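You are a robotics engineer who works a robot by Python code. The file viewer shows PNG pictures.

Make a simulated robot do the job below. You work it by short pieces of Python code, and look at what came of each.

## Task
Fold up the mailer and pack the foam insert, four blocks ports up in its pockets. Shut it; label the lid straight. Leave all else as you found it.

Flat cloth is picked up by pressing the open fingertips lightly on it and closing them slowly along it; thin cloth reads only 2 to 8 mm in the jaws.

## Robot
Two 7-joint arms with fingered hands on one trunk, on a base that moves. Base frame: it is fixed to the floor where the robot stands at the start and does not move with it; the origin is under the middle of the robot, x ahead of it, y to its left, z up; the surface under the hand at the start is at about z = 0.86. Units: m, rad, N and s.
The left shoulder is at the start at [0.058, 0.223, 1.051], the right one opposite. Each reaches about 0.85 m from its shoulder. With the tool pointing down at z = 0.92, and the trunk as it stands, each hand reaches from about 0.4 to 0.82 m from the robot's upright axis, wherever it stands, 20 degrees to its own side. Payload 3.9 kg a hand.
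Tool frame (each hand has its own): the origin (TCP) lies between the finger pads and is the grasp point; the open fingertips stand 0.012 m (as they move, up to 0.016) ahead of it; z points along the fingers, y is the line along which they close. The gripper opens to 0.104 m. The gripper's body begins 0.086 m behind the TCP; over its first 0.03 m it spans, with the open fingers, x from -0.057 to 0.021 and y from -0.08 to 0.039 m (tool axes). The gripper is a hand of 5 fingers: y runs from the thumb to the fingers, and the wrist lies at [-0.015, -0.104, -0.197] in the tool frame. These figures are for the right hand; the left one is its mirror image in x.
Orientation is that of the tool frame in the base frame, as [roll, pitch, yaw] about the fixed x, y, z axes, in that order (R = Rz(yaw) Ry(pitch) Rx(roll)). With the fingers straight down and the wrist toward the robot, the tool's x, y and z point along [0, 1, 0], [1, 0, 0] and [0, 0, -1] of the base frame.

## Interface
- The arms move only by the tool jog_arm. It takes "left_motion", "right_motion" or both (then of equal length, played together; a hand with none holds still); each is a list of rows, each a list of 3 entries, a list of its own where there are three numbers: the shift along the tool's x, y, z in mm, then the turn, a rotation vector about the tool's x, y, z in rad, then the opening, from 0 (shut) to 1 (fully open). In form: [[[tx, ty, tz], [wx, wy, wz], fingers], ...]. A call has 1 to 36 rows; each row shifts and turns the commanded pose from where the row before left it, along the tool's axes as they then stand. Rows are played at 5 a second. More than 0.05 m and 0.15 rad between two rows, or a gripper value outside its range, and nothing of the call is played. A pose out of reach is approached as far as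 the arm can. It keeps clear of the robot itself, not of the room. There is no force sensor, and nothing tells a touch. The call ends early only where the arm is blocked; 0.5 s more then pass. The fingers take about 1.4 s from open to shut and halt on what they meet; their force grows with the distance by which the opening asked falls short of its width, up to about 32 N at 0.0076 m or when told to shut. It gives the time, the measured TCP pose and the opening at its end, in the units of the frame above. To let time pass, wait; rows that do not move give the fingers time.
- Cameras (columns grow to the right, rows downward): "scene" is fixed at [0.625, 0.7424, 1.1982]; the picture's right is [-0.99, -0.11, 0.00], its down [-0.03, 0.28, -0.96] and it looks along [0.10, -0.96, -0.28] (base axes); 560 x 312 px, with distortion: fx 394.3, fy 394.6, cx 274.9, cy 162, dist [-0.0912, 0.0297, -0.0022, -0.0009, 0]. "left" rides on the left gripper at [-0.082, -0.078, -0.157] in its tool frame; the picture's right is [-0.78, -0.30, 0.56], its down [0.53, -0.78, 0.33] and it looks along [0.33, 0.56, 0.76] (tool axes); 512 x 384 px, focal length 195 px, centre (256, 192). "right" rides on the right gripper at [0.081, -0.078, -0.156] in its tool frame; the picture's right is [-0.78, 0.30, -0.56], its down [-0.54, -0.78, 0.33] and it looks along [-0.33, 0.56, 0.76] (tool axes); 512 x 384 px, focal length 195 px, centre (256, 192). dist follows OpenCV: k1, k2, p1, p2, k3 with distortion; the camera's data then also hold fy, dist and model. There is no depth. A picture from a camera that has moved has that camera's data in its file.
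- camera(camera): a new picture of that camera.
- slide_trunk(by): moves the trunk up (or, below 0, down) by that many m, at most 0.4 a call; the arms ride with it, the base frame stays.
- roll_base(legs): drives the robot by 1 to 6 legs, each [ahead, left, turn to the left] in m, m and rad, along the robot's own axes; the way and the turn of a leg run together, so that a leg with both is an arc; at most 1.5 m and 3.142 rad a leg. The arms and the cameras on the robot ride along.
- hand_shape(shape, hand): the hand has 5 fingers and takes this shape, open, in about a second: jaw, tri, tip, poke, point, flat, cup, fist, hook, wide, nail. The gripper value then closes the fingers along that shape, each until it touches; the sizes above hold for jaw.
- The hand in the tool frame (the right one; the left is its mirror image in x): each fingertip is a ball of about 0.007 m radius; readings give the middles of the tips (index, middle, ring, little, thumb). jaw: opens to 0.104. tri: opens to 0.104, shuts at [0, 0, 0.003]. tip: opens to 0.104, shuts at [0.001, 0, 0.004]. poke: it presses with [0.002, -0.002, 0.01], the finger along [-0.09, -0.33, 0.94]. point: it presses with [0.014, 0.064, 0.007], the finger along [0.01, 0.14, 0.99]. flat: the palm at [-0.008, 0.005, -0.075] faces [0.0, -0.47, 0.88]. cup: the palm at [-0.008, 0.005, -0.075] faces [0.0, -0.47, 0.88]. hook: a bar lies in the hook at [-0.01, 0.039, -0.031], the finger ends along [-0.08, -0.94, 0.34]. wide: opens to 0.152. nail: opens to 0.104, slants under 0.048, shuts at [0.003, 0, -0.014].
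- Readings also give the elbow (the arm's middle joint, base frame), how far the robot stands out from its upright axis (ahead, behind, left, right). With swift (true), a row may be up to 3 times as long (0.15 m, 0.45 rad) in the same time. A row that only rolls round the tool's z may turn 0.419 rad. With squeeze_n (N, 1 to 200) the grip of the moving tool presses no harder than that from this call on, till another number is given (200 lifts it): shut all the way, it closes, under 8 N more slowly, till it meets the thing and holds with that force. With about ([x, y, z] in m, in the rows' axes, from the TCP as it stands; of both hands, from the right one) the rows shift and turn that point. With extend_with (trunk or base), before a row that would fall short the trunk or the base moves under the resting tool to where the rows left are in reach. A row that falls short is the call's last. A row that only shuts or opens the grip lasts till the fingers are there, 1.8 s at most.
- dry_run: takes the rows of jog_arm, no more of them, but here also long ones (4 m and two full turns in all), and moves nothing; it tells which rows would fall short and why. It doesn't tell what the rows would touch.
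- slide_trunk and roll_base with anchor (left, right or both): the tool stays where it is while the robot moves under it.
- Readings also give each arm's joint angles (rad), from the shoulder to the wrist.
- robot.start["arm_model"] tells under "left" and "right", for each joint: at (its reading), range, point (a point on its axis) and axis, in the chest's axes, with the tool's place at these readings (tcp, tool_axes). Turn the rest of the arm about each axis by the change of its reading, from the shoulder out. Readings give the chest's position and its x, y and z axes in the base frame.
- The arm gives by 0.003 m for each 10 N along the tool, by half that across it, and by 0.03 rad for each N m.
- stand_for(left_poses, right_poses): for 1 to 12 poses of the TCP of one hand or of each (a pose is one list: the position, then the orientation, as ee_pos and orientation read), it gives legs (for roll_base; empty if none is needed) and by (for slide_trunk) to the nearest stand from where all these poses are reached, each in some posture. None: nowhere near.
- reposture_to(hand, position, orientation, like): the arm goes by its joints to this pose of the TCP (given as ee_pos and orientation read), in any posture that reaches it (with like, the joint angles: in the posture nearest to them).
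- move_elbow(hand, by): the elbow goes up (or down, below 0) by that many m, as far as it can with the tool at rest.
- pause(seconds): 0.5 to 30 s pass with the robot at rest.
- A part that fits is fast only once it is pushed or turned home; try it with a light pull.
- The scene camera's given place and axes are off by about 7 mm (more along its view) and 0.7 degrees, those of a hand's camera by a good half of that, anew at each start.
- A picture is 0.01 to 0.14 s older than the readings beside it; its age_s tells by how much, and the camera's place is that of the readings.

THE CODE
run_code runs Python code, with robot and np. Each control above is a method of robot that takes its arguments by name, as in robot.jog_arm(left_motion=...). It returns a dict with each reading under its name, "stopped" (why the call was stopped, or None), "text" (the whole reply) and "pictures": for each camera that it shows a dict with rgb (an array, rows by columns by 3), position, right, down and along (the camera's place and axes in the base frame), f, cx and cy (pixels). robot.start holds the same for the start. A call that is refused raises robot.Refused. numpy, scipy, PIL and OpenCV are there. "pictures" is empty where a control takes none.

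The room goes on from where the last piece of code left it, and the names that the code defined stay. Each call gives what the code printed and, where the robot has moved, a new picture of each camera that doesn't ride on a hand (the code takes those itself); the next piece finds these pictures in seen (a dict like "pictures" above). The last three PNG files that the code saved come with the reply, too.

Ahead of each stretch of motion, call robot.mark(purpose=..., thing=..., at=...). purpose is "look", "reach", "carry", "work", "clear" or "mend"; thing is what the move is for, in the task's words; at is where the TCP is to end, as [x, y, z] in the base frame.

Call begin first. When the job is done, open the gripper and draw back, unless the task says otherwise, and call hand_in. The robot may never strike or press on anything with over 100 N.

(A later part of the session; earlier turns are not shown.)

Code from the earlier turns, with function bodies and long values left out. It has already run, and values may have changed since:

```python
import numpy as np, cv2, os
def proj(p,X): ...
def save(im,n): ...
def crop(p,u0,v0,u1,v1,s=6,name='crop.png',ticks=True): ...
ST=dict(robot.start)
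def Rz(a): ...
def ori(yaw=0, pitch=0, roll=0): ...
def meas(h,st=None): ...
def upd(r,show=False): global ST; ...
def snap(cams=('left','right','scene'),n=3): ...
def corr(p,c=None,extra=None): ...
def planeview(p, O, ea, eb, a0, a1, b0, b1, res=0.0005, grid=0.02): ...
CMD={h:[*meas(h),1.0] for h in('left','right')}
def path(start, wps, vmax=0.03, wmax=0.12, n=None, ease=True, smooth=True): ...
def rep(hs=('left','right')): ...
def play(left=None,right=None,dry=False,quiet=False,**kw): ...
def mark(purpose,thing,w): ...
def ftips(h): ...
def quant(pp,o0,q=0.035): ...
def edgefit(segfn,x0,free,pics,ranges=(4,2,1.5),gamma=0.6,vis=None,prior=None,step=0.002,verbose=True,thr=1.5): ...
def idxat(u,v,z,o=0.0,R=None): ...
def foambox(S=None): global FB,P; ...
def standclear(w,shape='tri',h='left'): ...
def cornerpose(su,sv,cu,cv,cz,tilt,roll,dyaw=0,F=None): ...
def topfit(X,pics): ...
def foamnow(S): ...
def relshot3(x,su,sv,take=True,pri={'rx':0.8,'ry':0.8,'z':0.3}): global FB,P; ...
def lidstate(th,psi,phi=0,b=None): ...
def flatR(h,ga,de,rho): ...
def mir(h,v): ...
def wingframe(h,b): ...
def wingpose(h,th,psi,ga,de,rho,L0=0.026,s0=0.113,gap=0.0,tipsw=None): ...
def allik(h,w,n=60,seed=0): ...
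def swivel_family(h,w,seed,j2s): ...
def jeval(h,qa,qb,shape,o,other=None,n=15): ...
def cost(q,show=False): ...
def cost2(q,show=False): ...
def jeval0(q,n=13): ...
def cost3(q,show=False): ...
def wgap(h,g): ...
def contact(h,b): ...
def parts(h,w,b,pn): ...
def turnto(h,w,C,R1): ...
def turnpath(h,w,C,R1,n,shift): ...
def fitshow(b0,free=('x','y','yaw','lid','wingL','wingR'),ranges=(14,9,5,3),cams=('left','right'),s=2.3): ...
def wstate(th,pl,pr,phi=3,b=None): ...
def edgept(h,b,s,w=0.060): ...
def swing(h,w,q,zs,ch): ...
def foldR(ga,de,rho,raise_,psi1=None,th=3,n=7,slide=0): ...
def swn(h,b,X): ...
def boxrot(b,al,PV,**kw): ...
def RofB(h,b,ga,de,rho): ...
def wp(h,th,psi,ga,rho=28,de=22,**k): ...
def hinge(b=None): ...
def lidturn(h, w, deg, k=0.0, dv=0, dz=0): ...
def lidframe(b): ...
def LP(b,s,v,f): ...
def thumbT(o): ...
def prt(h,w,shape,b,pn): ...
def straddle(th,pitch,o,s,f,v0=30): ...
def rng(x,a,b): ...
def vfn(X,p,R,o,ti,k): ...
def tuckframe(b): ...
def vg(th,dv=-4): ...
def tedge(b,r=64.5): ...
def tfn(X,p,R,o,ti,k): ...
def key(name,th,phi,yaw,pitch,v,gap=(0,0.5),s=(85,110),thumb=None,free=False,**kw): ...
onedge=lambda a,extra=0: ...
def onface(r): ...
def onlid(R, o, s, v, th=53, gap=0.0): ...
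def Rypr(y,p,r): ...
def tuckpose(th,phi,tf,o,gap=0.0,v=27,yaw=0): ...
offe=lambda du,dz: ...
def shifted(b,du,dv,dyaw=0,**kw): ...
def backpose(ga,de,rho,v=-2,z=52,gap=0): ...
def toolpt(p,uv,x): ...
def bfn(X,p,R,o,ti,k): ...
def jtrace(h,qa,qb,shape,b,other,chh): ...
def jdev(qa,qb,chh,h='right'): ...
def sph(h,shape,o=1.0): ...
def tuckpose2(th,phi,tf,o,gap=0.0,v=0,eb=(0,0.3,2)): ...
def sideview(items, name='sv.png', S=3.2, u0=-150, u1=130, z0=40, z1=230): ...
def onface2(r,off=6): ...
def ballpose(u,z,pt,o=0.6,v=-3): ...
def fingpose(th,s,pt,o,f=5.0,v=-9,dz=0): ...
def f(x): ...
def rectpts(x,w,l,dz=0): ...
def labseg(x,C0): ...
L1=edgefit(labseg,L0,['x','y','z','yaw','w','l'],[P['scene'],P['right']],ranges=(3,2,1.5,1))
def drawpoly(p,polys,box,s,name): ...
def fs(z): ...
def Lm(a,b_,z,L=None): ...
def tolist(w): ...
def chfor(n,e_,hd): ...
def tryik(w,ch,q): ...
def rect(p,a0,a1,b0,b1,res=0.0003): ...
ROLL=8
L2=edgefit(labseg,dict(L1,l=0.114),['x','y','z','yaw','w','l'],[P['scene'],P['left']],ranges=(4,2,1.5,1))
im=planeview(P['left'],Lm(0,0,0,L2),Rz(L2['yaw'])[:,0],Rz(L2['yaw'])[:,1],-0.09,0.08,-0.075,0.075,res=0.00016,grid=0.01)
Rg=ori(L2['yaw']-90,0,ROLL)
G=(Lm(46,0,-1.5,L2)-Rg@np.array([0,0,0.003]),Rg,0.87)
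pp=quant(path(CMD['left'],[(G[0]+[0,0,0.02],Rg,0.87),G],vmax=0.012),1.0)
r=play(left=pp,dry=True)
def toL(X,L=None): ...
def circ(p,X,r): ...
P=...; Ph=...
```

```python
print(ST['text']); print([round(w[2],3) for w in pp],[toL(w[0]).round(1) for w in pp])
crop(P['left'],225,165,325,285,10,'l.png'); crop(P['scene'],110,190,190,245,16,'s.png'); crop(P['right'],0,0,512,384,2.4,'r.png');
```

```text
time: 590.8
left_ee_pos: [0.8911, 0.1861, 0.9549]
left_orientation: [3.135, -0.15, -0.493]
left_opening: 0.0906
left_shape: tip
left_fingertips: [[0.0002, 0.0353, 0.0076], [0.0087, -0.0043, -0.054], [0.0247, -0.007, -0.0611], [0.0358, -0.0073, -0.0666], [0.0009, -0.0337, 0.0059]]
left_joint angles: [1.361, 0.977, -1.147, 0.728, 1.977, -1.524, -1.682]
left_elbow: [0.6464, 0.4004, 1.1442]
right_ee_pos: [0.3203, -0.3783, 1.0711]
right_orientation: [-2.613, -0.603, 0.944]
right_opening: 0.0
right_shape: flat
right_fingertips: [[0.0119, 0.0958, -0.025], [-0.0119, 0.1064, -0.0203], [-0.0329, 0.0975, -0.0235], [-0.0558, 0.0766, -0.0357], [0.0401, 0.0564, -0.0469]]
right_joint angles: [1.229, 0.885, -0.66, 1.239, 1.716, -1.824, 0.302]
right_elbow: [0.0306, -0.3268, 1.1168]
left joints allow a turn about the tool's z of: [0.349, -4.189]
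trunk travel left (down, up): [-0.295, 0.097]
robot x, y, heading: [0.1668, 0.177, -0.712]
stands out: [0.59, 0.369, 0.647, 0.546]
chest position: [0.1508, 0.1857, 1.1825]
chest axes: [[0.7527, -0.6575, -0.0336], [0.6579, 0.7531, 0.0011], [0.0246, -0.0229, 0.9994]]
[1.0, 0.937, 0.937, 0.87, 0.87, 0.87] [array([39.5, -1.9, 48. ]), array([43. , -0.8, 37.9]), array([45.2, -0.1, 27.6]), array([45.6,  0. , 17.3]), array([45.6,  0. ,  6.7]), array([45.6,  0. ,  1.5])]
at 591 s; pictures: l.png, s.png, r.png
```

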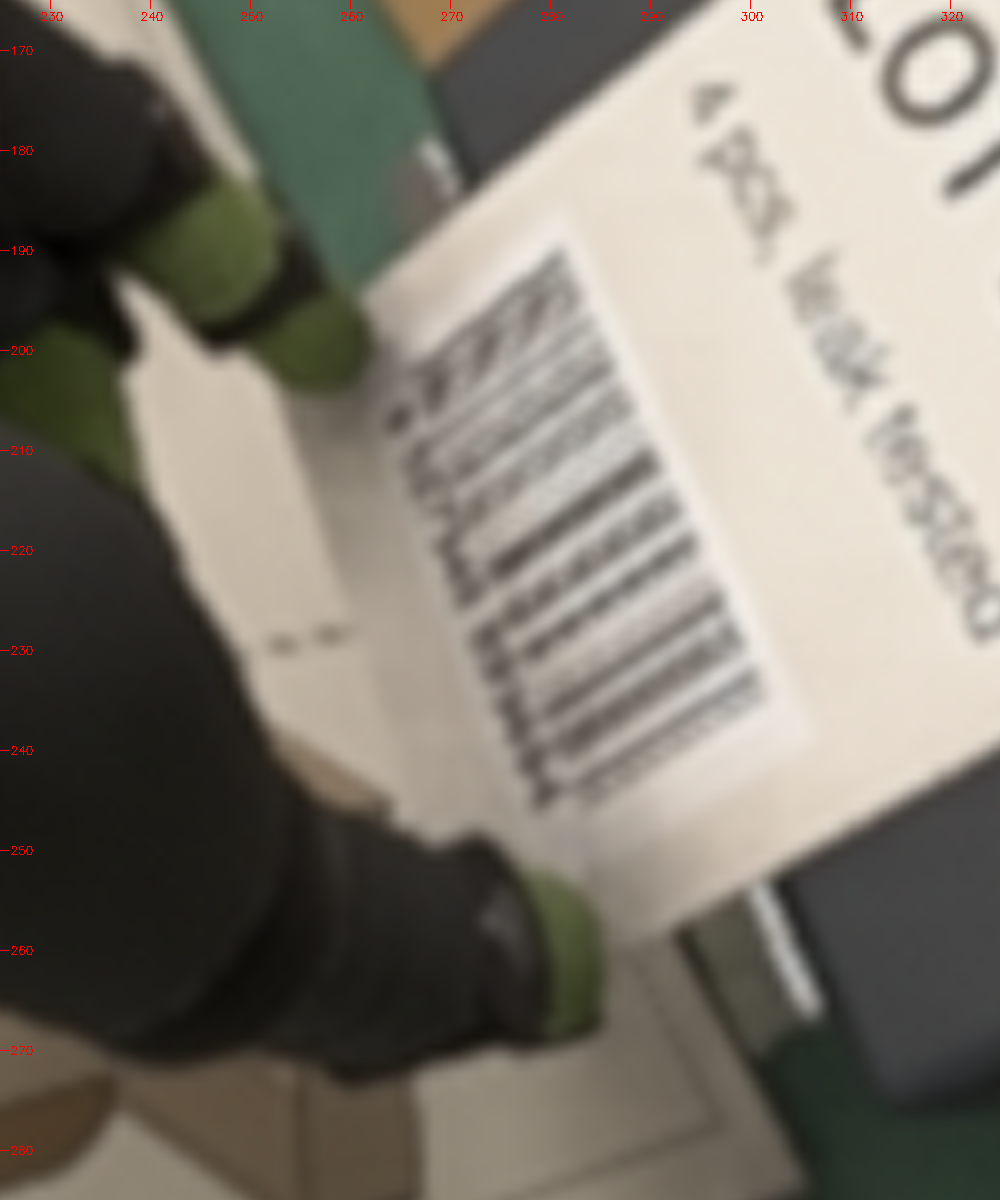

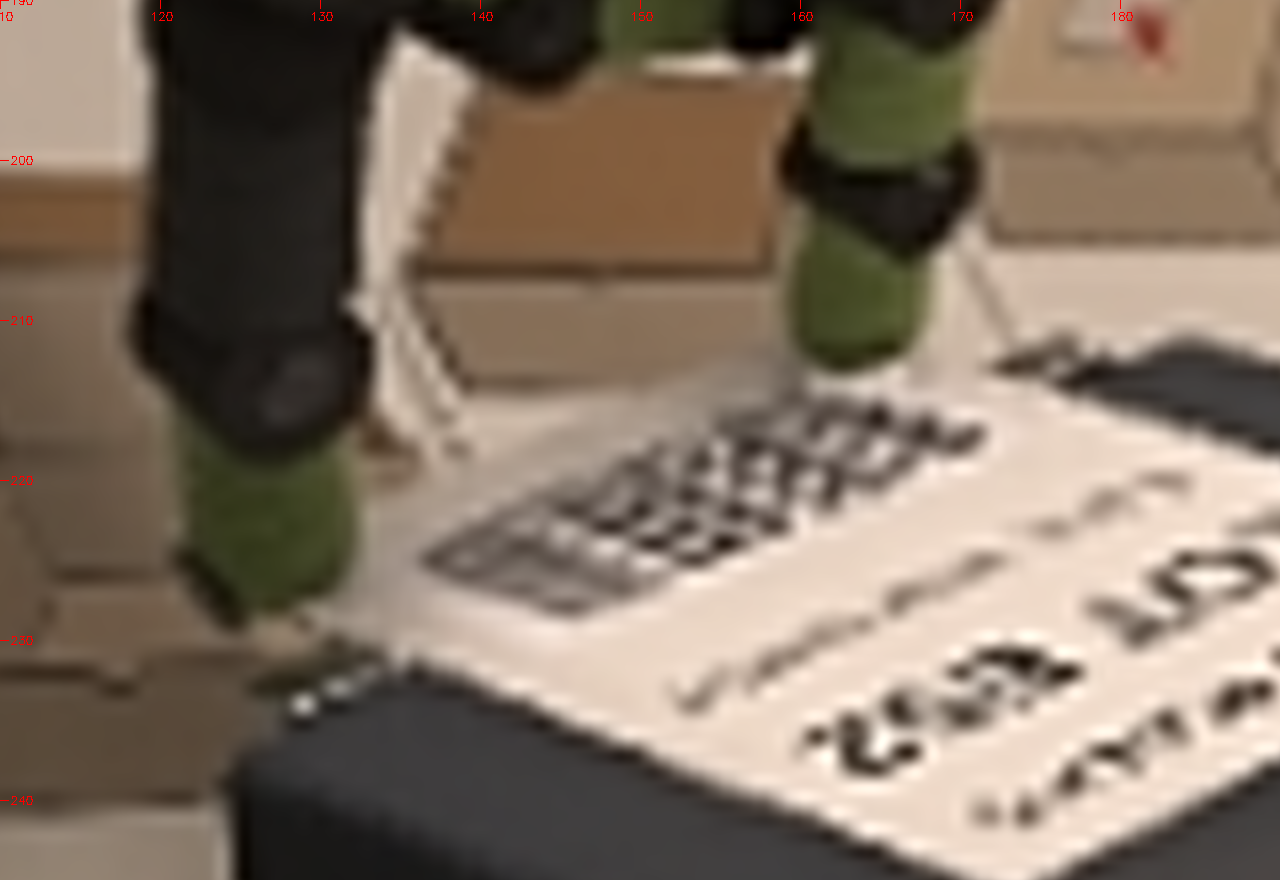

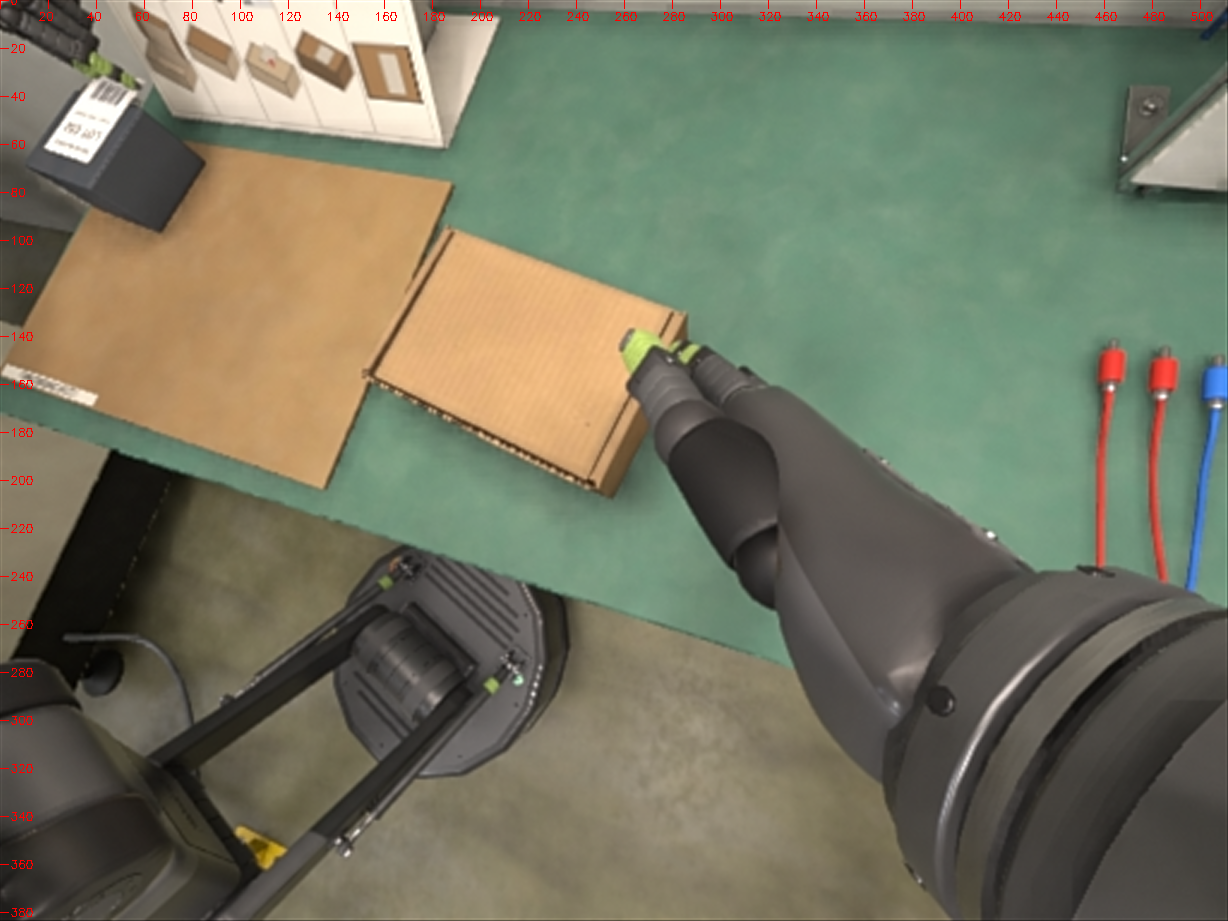

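```python
w=(G[0]+np.array([0,0,0.016]),Rg,1.0)
mark('mend','label',w)
pp=[(G[0]+np.array([0,0,0.007]),Rg,0.87),(G[0]+np.array([0,0,0.013]),Rg,0.87),(w[0],Rg,1.0)]
play(left=pp); print(np.array(ST['left_fingertips'])*1000); Pc=P
P=snap(n=5); t=ftips('left'); print(toL(t[[0,4]]).round(1))
drawpoly(P['left'],[rectpts(L2,L2['w'],L2['l']),circ(P['left'],t[0],0.007),circ(P['left'],t[4],0.008)],(220,110,430,320),5.5,'l.png')
drawpoly(P['scene'],[rectpts(L2,L2['w'],L2['l']),circ(P['scene'],t[0],0.007),circ(P['scene'],t[4],0.008)],(95,175,225,265),10,'s.png')
```

```text
left tcpB [101.7 605.6  99.8] err [ 1.3  1.3 -2.5] rot [-0.2 -0.  -0.2] open 0.1018 | idx [103.7 548.3  97.6] thumb [ 99.9 664.7  97.2] | tool [-0.0001, 0.0573, 0.0024] [-0.0002, -0.0591, 0.0024] elb [0.6435, 0.3996, 1.1491]
[[ -0.1  57.3   2.4]
 [  9.2  -3.4 -48.4]
 [ 25.3  -6.9 -57. ]
 [ 36.2  -8.6 -62.3]
 [ -0.2 -59.1   2.4]]
[[ 46.9 -56.   12.8]
 [ 47.4  60.4  12.3]]
at 592 s; pictures: scene, l.png, s.png
```

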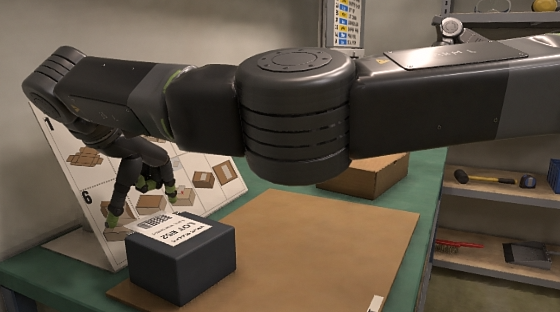

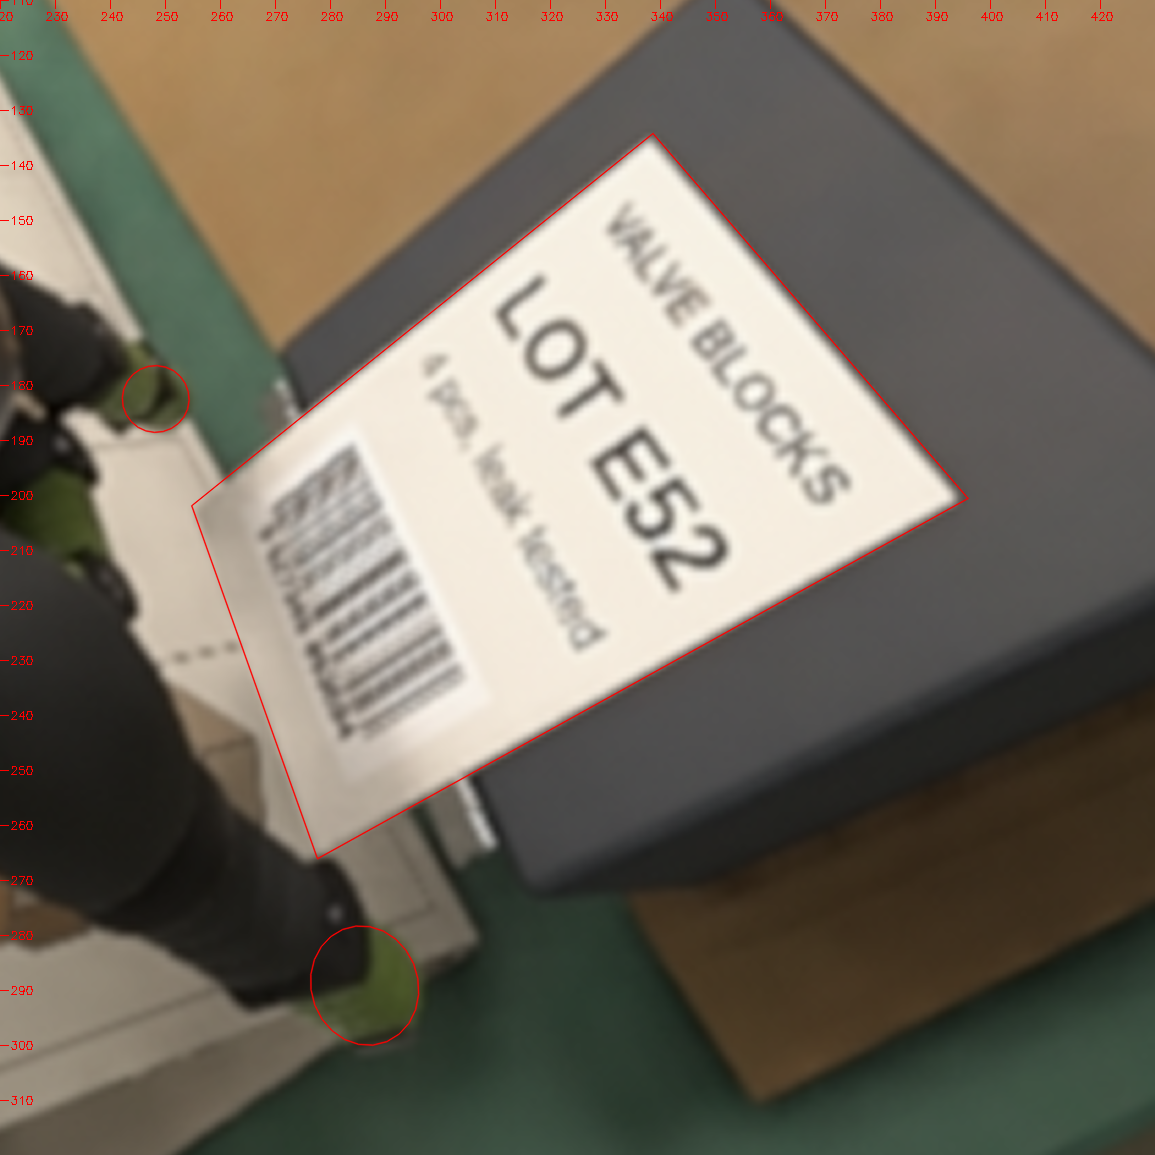

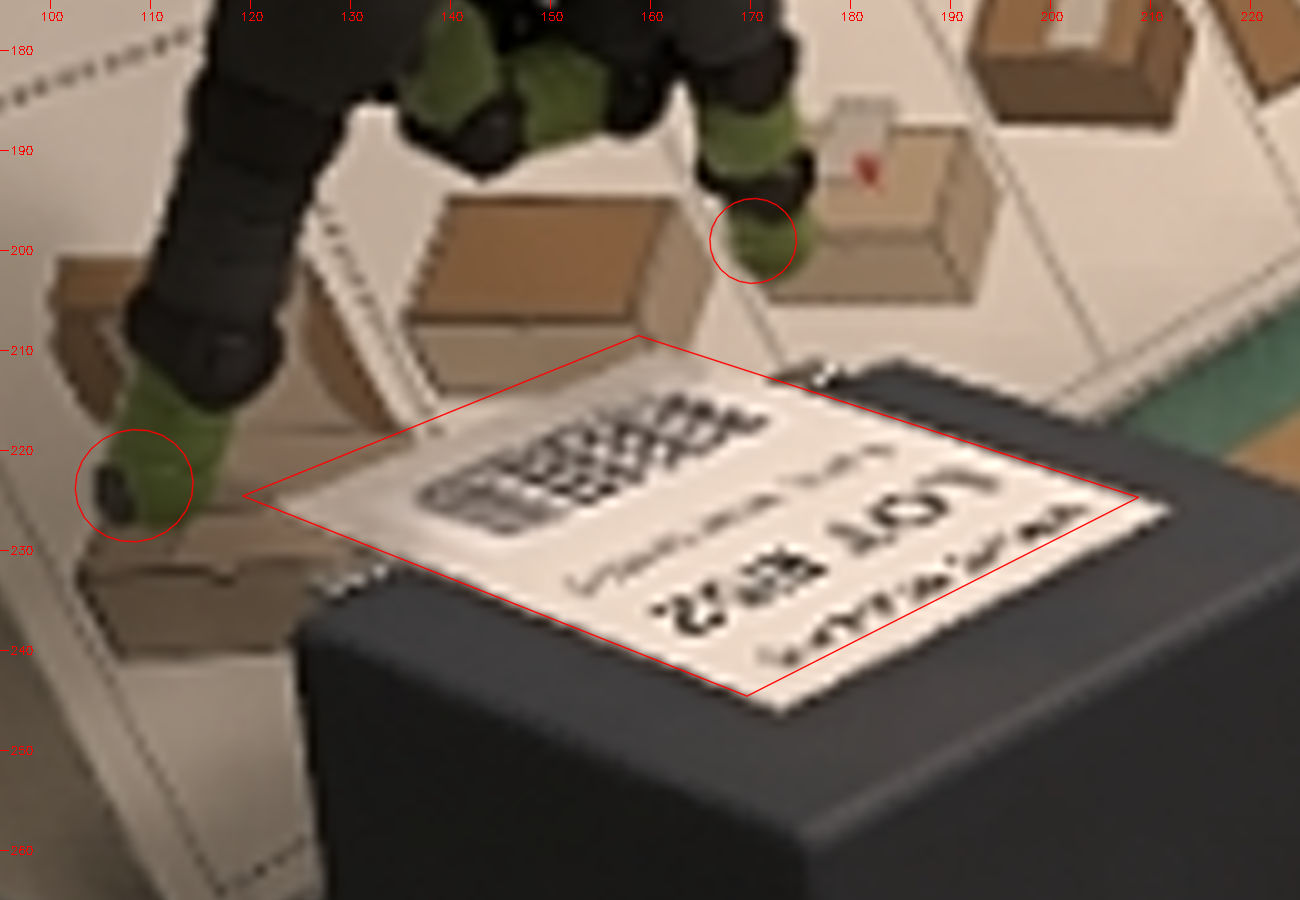

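```python
def green_fit(p,X,r):
    # offset of the tip's lower outline against its projection
    q=corr(p); uv=proj(q,X[None])[0]; C_=proj(q,circ(p,X,r)); R_=np.linalg.norm(C_-uv,axis=1).mean(); return uv,R_
for nm,S_ in(('hover',Ph),('press',Pc),('now',P)):
    st=S_['scene']['st']; p_,R_=meas('left',st); t=p_+np.array(st['left_fingertips'])@R_.T
    ims=[]
    for k,r_ in((0,0.007),(4,0.008)):
        uv,Rp=green_fit(S_['scene'],t[k],r_); box=(int(uv[0])-9,int(uv[1])-11,int(uv[0])+11,int(uv[1])+9)
        im=crop(S_['scene'],*box,21,None); 
        for off,col in(((0,0),(255,0,0)),((1.6,-0.5),(0,255,255))):
            cv2.circle(im,tuple(np.round((uv+off-box[:2])*21).astype(int)),int(Rp*21),col,1,cv2.LINE_AA)
        ims.append(im)
    globals()['im_'+nm]=np.vstack(ims)
save(np.hstack([im_hover,im_press,im_now]),'tips.png')
def shiftpic(p,dx,dy): o=dict(p); o['cx']=p['cx']+dx; o['cy']=p['cy']+dy; return o
for dx,dy in((1.6,0),(1.6,-0.5)):
    L3=edgefit(labseg,dict(L2,z=0.945),['x','y','z','yaw','w','l'],[shiftpic(P['scene'],dx,dy)]*3+[P['left'],Ph['left']],ranges=(3,2,1.5,1))
Lx=edgefit(labseg,dict(L2,z=0.945),['x','y','z','yaw','w','l'],[P['left'],Ph['left']],ranges=(2,1.5,1))
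```

```text
{'x': 850.4, 'y': 208.5, 'z': 945.1, 'yaw': -28.2, 'w': 76.4, 'l': 113.1} n [179, 179, 179, 180, 180] med 0.21
{'x': 850.5, 'y': 207.6, 'z': 943.6, 'yaw': -28.2, 'w': 76.9, 'l': 114.0} n [181, 181, 181, 182, 182] med 0.25
{'x': 850.7, 'y': 209.1, 'z': 946.1, 'yaw': -28.2, 'w': 76.1, 'l': 112.2} n [180, 180] med 0.18
at 592 s; pictures: tips.png
```

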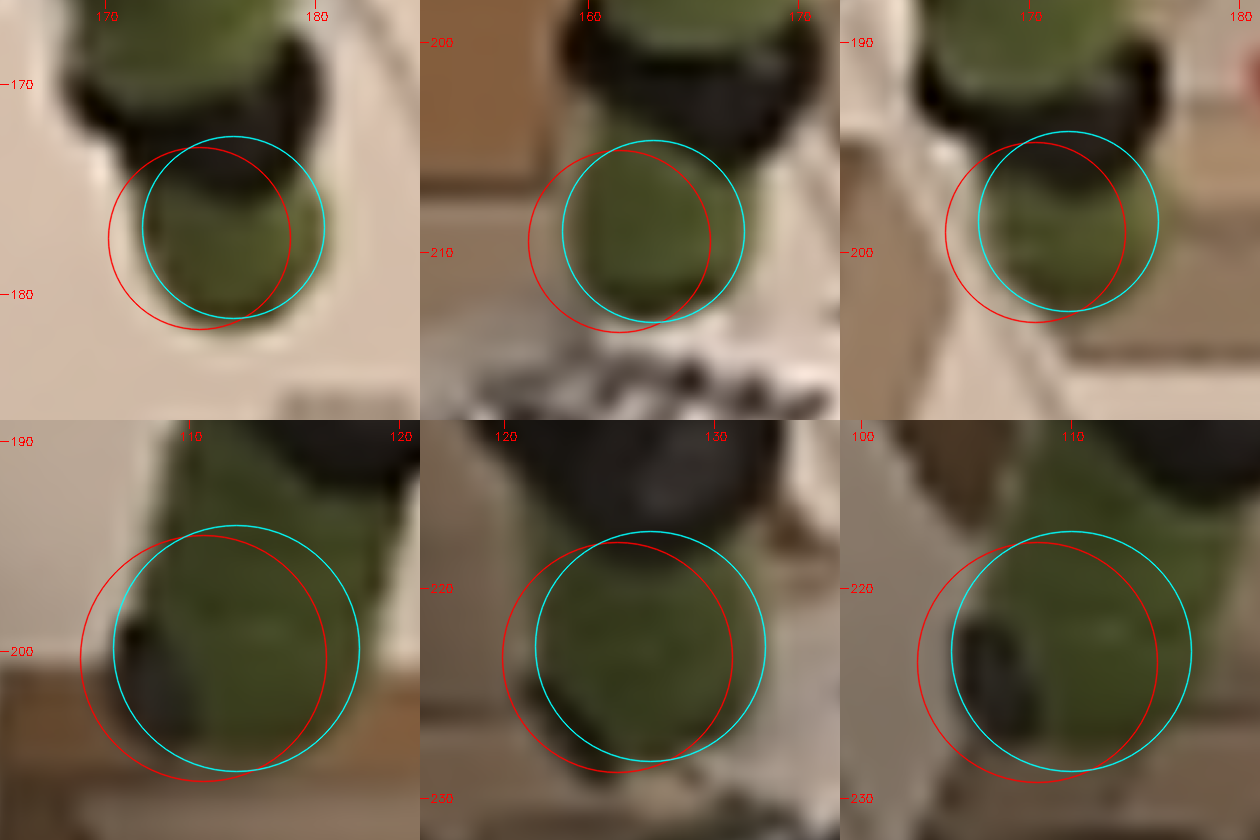

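```python
L3=dict(L3); Rg=ori(L3['yaw']-90,0,ROLL)
G=(Lm(45.5,0.5,-2.0,L3)-Rg@np.array([0,0,0.003])-np.array([0,0,0.002]),Rg,1.0)
pp=path(CMD['left'],[G],vmax=0.008)
r=play(left=pp,dry=True)
if 'every row' in r['text']:
    mark('reach','label',G)
    play(left=pp); t=ftips('left'); print(toL(t[[0,4]],L3).round(1)); print(np.array(ST['left_fingertips'])[[0,4]]*1000)
    P=snap(n=5)
    drawpoly(P['left'],[rectpts(L3,L3['w'],L3['l']),circ(P['left'],t[0],0.007),circ(P['left'],t[4],0.008)],(220,110,430,320),5.5,'l.png')
    ps=shiftpic(P['scene'],1.6,-0.5); drawpoly(ps,[rectpts(L3,L3['w'],L3['l']),circ(ps,t[0],0.007),circ(ps,t[4],0.008)],(95,175,225,265),10,'s.png')
```

```text
4 rows: ['every row is in reach']
left tcpB [101.5 604.2  79. ] err [ 0.4  1.4 -1. ] rot [-0.2 -0.  -0.3] open 0.0987 | idx [103.3 545.7  77.5] thumb [ 99.6 664.5  78.2] | tool [-0.0003, 0.0585, 0.0017] [0.0, -0.0603, 0.0006] elb [0.6438, 0.3972, 1.1372]
[[ 45.2 -56.6  -3.6]
 [ 45.9  62.2  -2.9]]
[[ -0.3  58.5   1.7]
 [  0.  -60.3   0.6]]
at 593 s; pictures: scene, l.png, s.png
```

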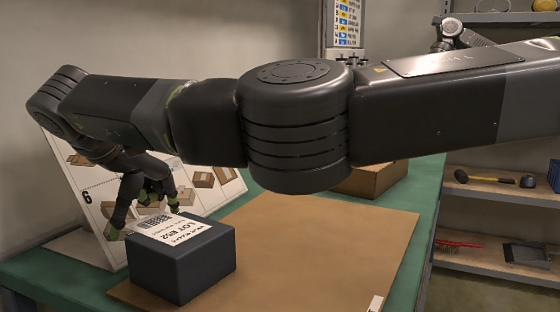

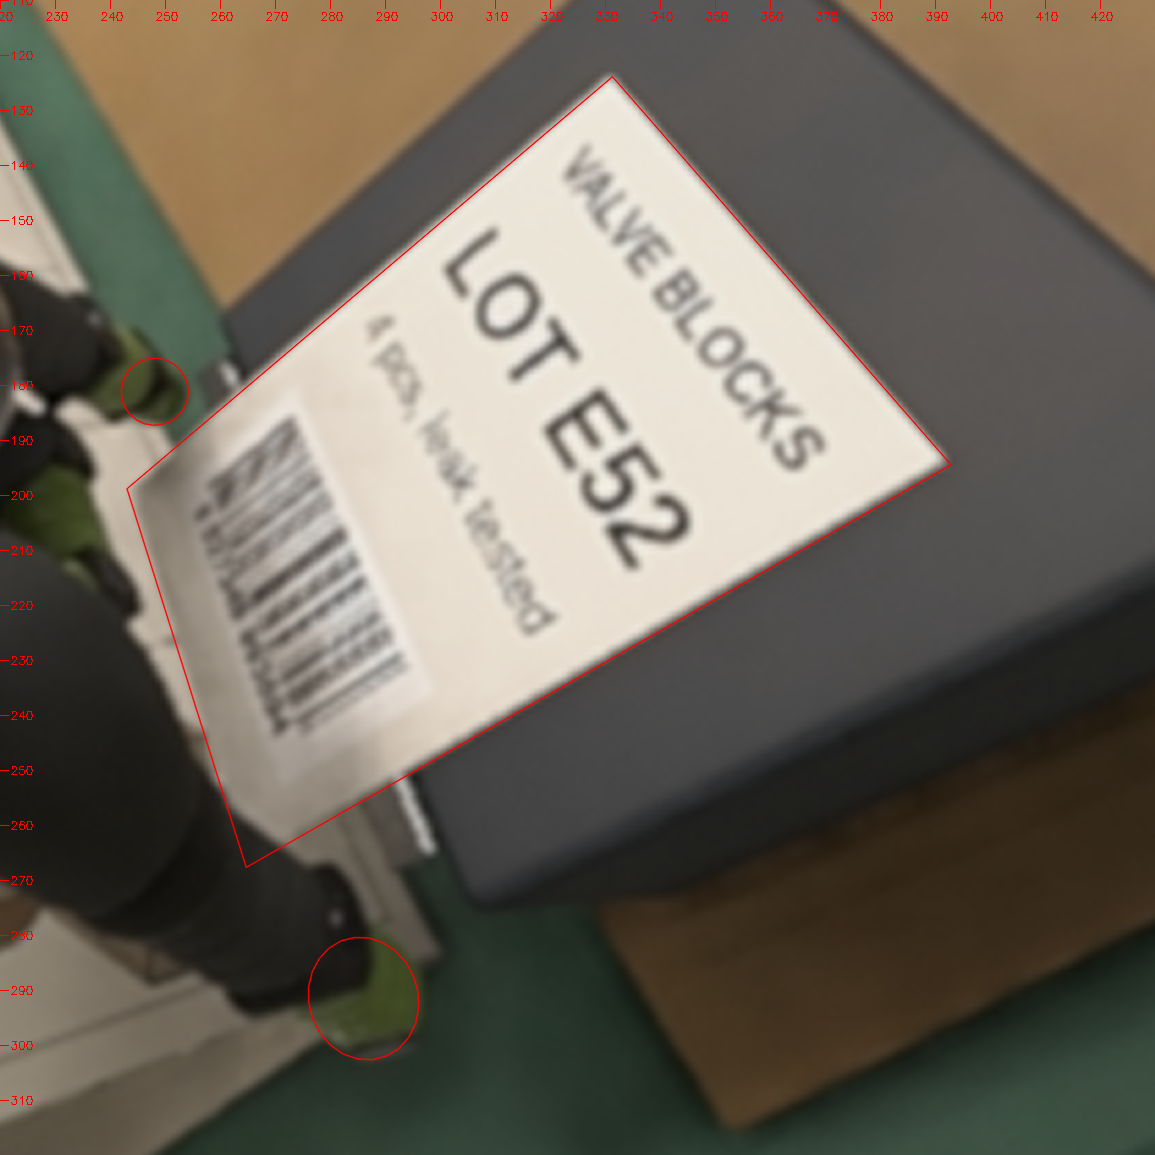

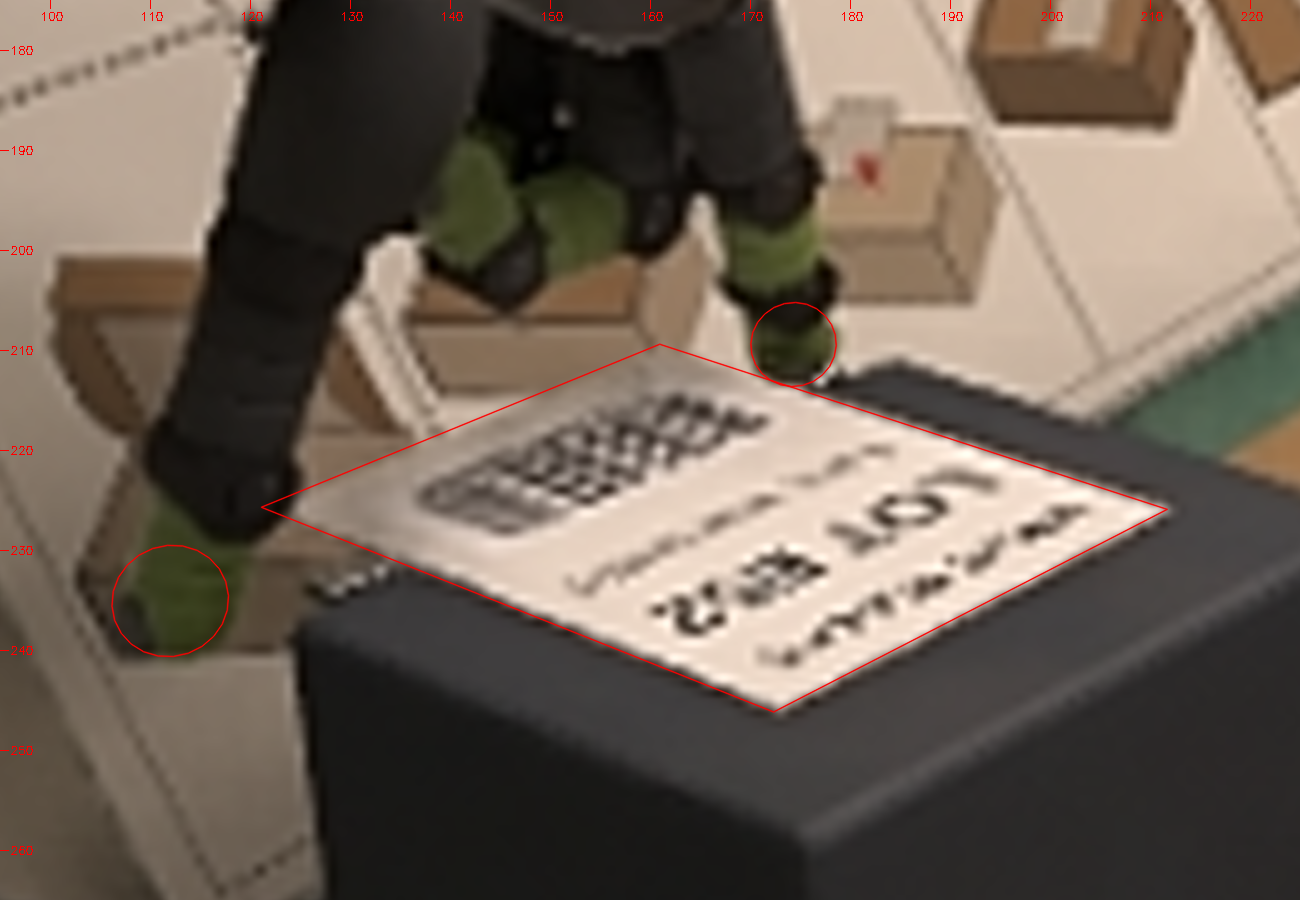

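```python
p1=G[0]+Rz(L3['yaw'])@np.array([0,-0.0025,0.0035])
mark('reach','label',p1)
pp=[(p1,Rg,1.0),(p1,Rg,0.66),(p1,Rg,0.66),(p1,Rg,0.66)]
play(left=pp,squeeze_n=4); t=ftips('left'); print(toL(t[[0,4]],L3).round(1)); print(np.array(ST['left_fingertips'])*1000, ST['time'])
P=snap(n=5)
drawpoly(P['left'],[rectpts(L3,L3['w'],L3['l']),circ(P['left'],t[0],0.007),circ(P['left'],t[4],0.008)],(220,110,430,320),5.5,'l.png')
ps=shiftpic(P['scene'],1.6,-0.5); drawpoly(ps,[rectpts(L3,L3['w'],L3['l']),circ(ps,t[0],0.007),circ(ps,t[4],0.008)],(95,175,225,265),10,'s.png')
```

```text
left tcpB [102.4 600.2  84.2] err [ 1.2 -0.1  0.7] rot [-0.2 -0.  -0.3] open 0.0732 | idx [104.4 558.6  80.7] thumb [101.  645.4  80.9] | tool [0.0002, 0.0416, 0.0037] [-0.0004, -0.0452, 0.0031] elb [0.6489, 0.3981, 1.1404]
[[ 46.8 -43.8  -0.3]
 [ 46.6  43.   -0.1]]
[[  0.2  41.6   3.7]
 [  9.3  -2.8 -55.9]
 [ 24.7  -5.8 -61.2]
 [ 36.8  -6.3 -67.9]
 [ -0.4 -45.2   3.1]] 595.0
at 595 s; pictures: scene, l.png, s.png
```

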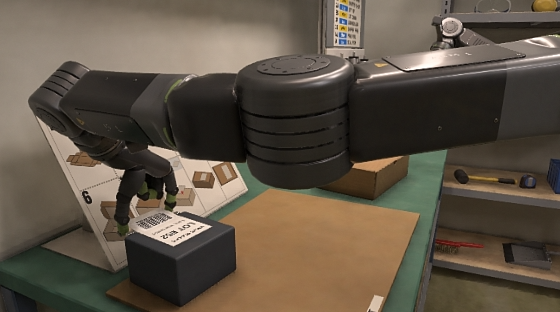

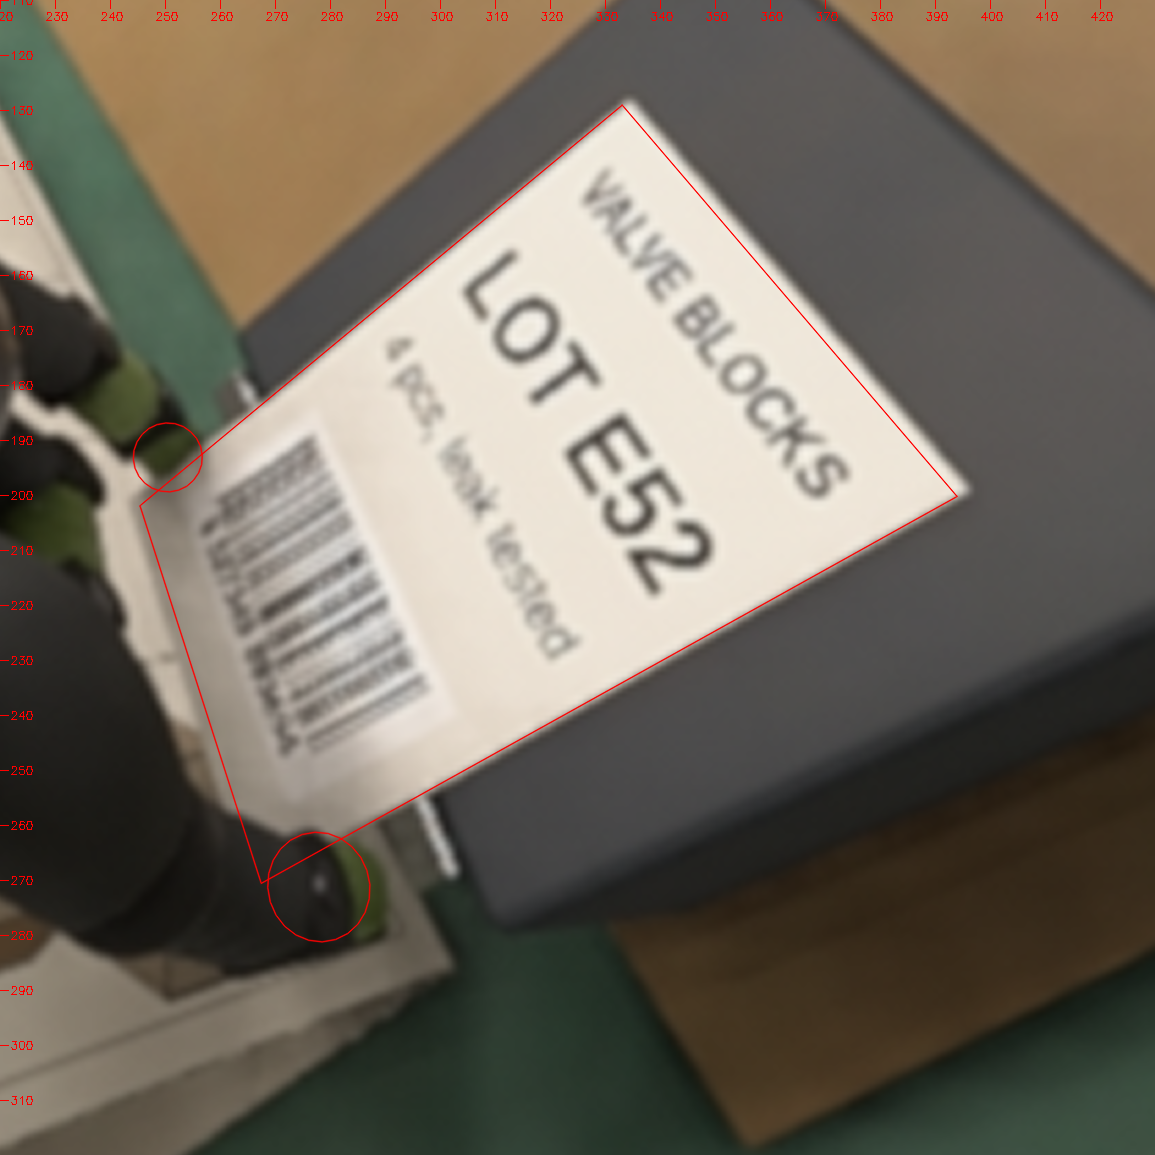

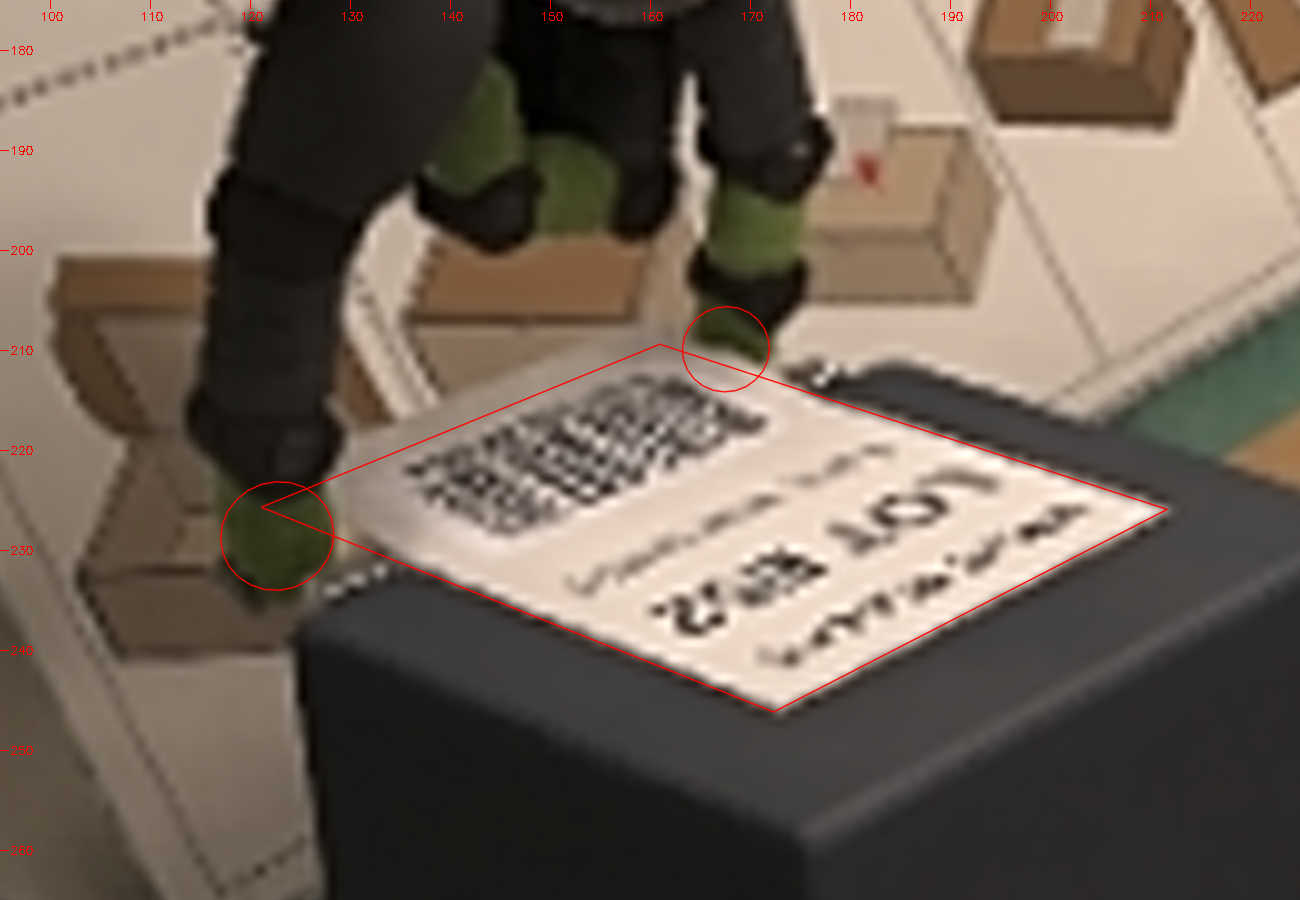

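```python
PT=np.array([0,0,0.0])   # pinch point in the tool frame
pin0=CMD['left'][0].copy()
def peel(da,dz,roll): return (pin0+Rz(L3['yaw'])@np.array([da,0,dz])/1000,ori(L3['yaw']-90,0,roll),0.66)
w=peel(-2,14,ROLL+9)
pp=path(CMD['left'],[w],vmax=0.004,wmax=0.05)
r=play(left=pp,dry=True)
if 'every row' in r['text']:
    mark('carry','label',w)
    play(left=pp); t=ftips('left'); print(toL(t[[0,4]],L3).round(1)); print(np.array(ST['left_fingertips'])[[0,4]]*1000, ST['time'])
    P=snap(n=3)
    drawpoly(P['left'],[rectpts(L3,L3['w'],L3['l']),circ(P['left'],t[0],0.007),circ(P['left'],t[4],0.008)],(220,110,430,320),5.5,'l.png')
    ps=shiftpic(P['scene'],1.6,-0.5); drawpoly(ps,[rectpts(L3,L3['w'],L3['l']),circ(ps,t[0],0.007),circ(ps,t[4],0.008)],(95,175,225,265),10,'s.png')
```

```text
5 rows: ['every row is in reach']
left tcpB [ 99.6 600.6  97.1] err [ 0.5  0.3 -0.4] rot [ 0.1  0.2 -0.1] open 0.0665 | idx [102.8 561.9  92.8] thumb [ 99.2 640.4  92.8] | tool [0.0005, 0.0388, 0.0046] [-0.0003, -0.0398, 0.0044] elb [0.6327, 0.4392, 1.1413]
[[ 45.3 -40.5  11.8]
 [ 44.6  38.1  11.8]]
[[  0.5  38.8   4.6]
 [ -0.3 -39.8   4.4]] 596.5
at 597 s; pictures: scene, l.png, s.png
```

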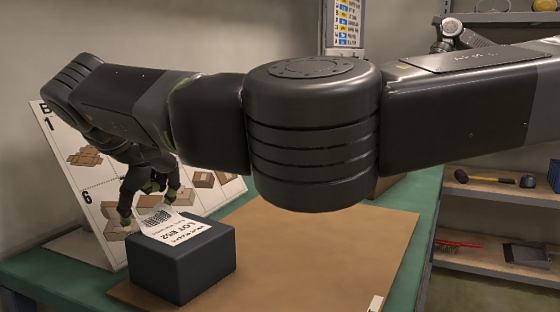

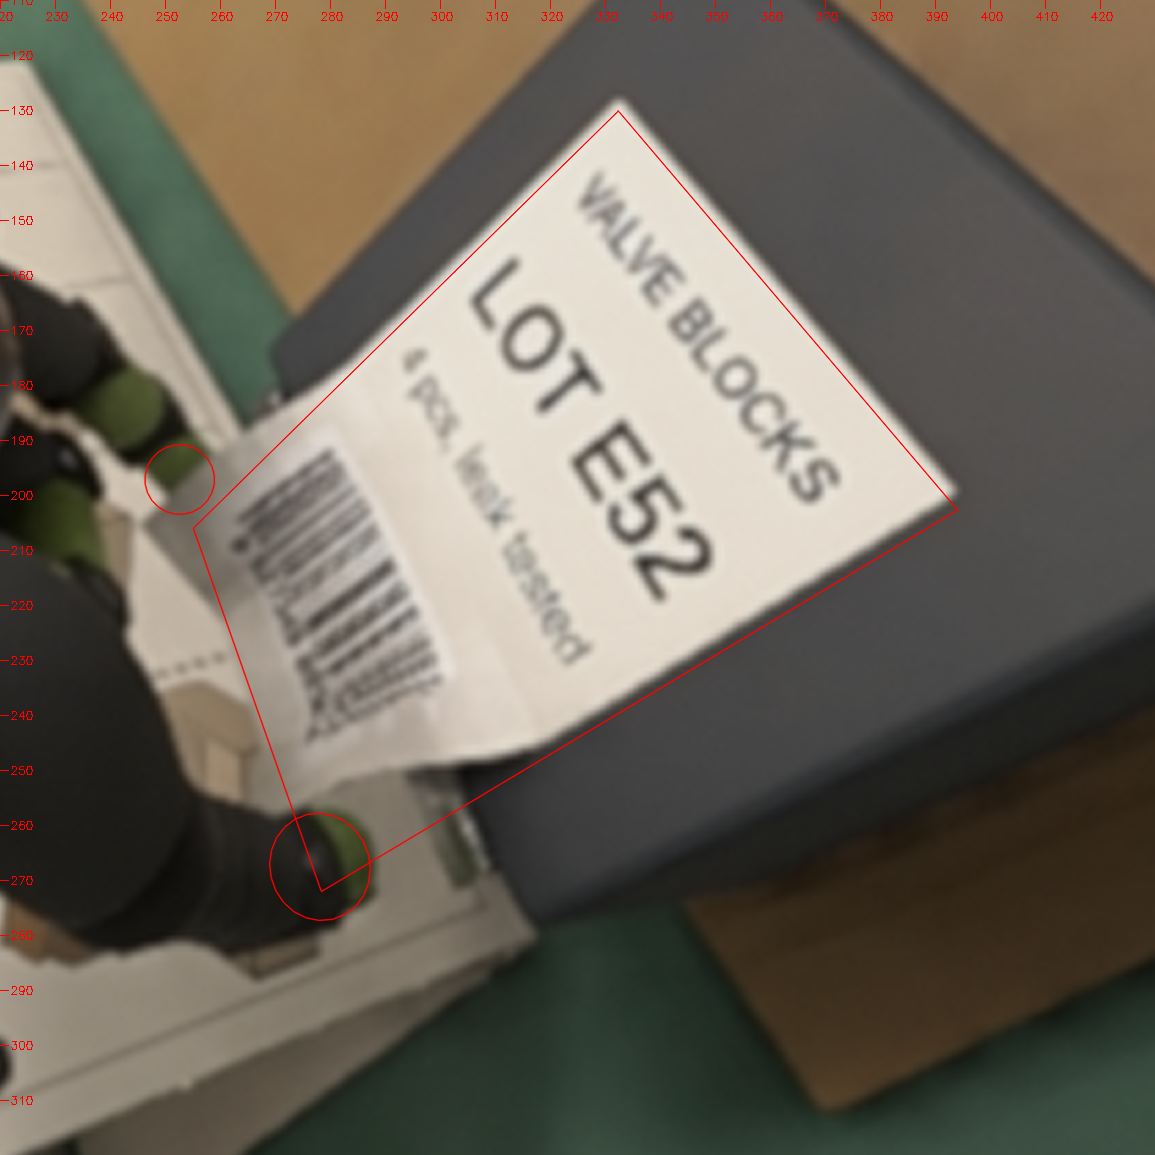

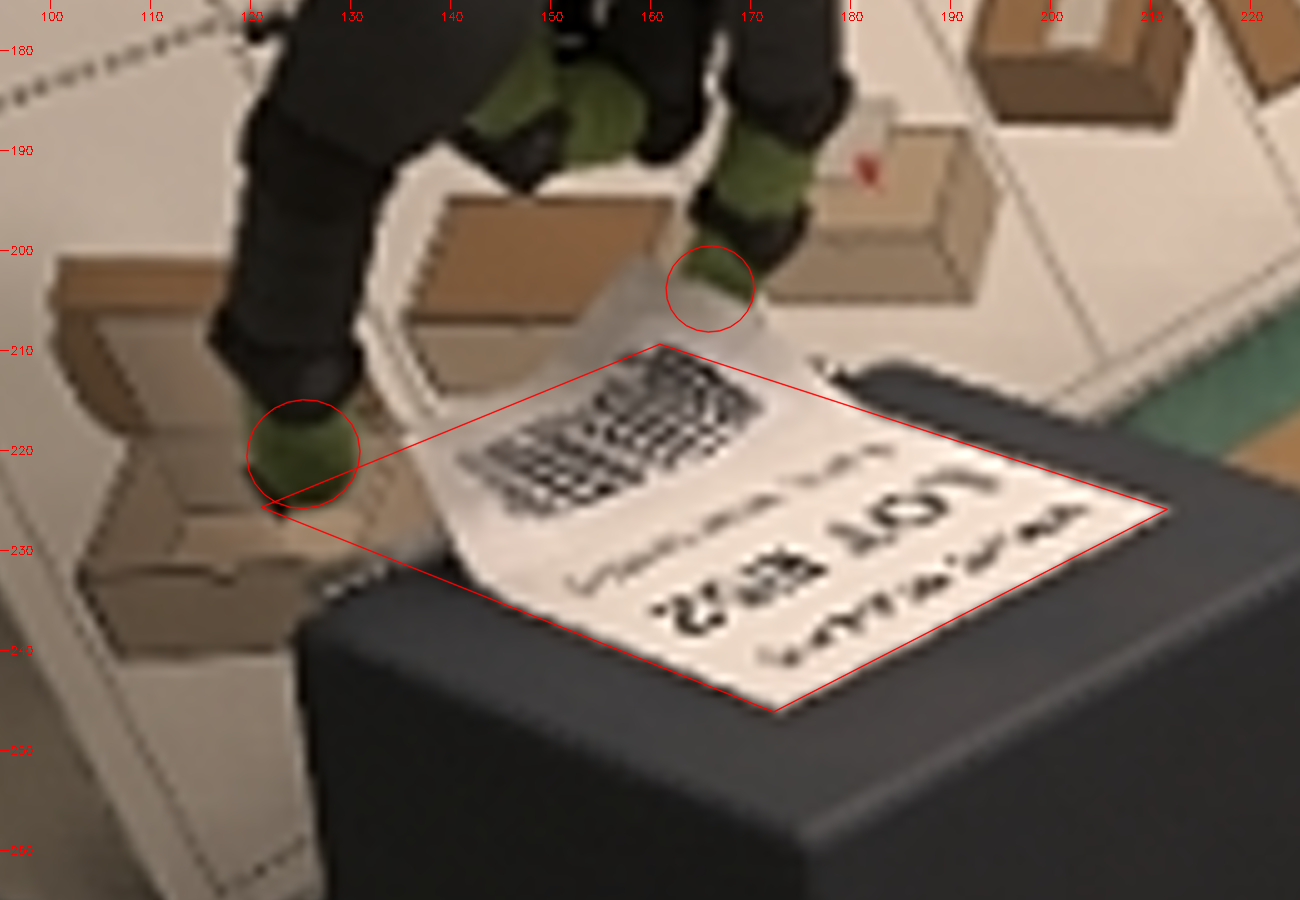

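```python
P=snap(n=8); ps=shiftpic(P['scene'],1.6,-0.5)
def enh(p,box,s,name,g=1.0):
    o=dict(p); a=p['rgb'][box[1]:box[3],box[0]:box[2]].astype(float); lo,hi=np.percentile(a,1),np.percentile(a,99.5)
    o['rgb']=(255*np.clip((p['rgb']-lo)/(hi-lo),0,1)**g).astype(np.uint8); crop(o,*box,s,name)
enh(P['left'],(230,165,335,290),9.5,'l.png'); enh(P['scene'],(112,190,187,245),17,'s.png'); enh(P['right'],(10,10,85,85),14,'r.png')
```

```text
at 597 s; pictures: l.png, s.png, r.png
```

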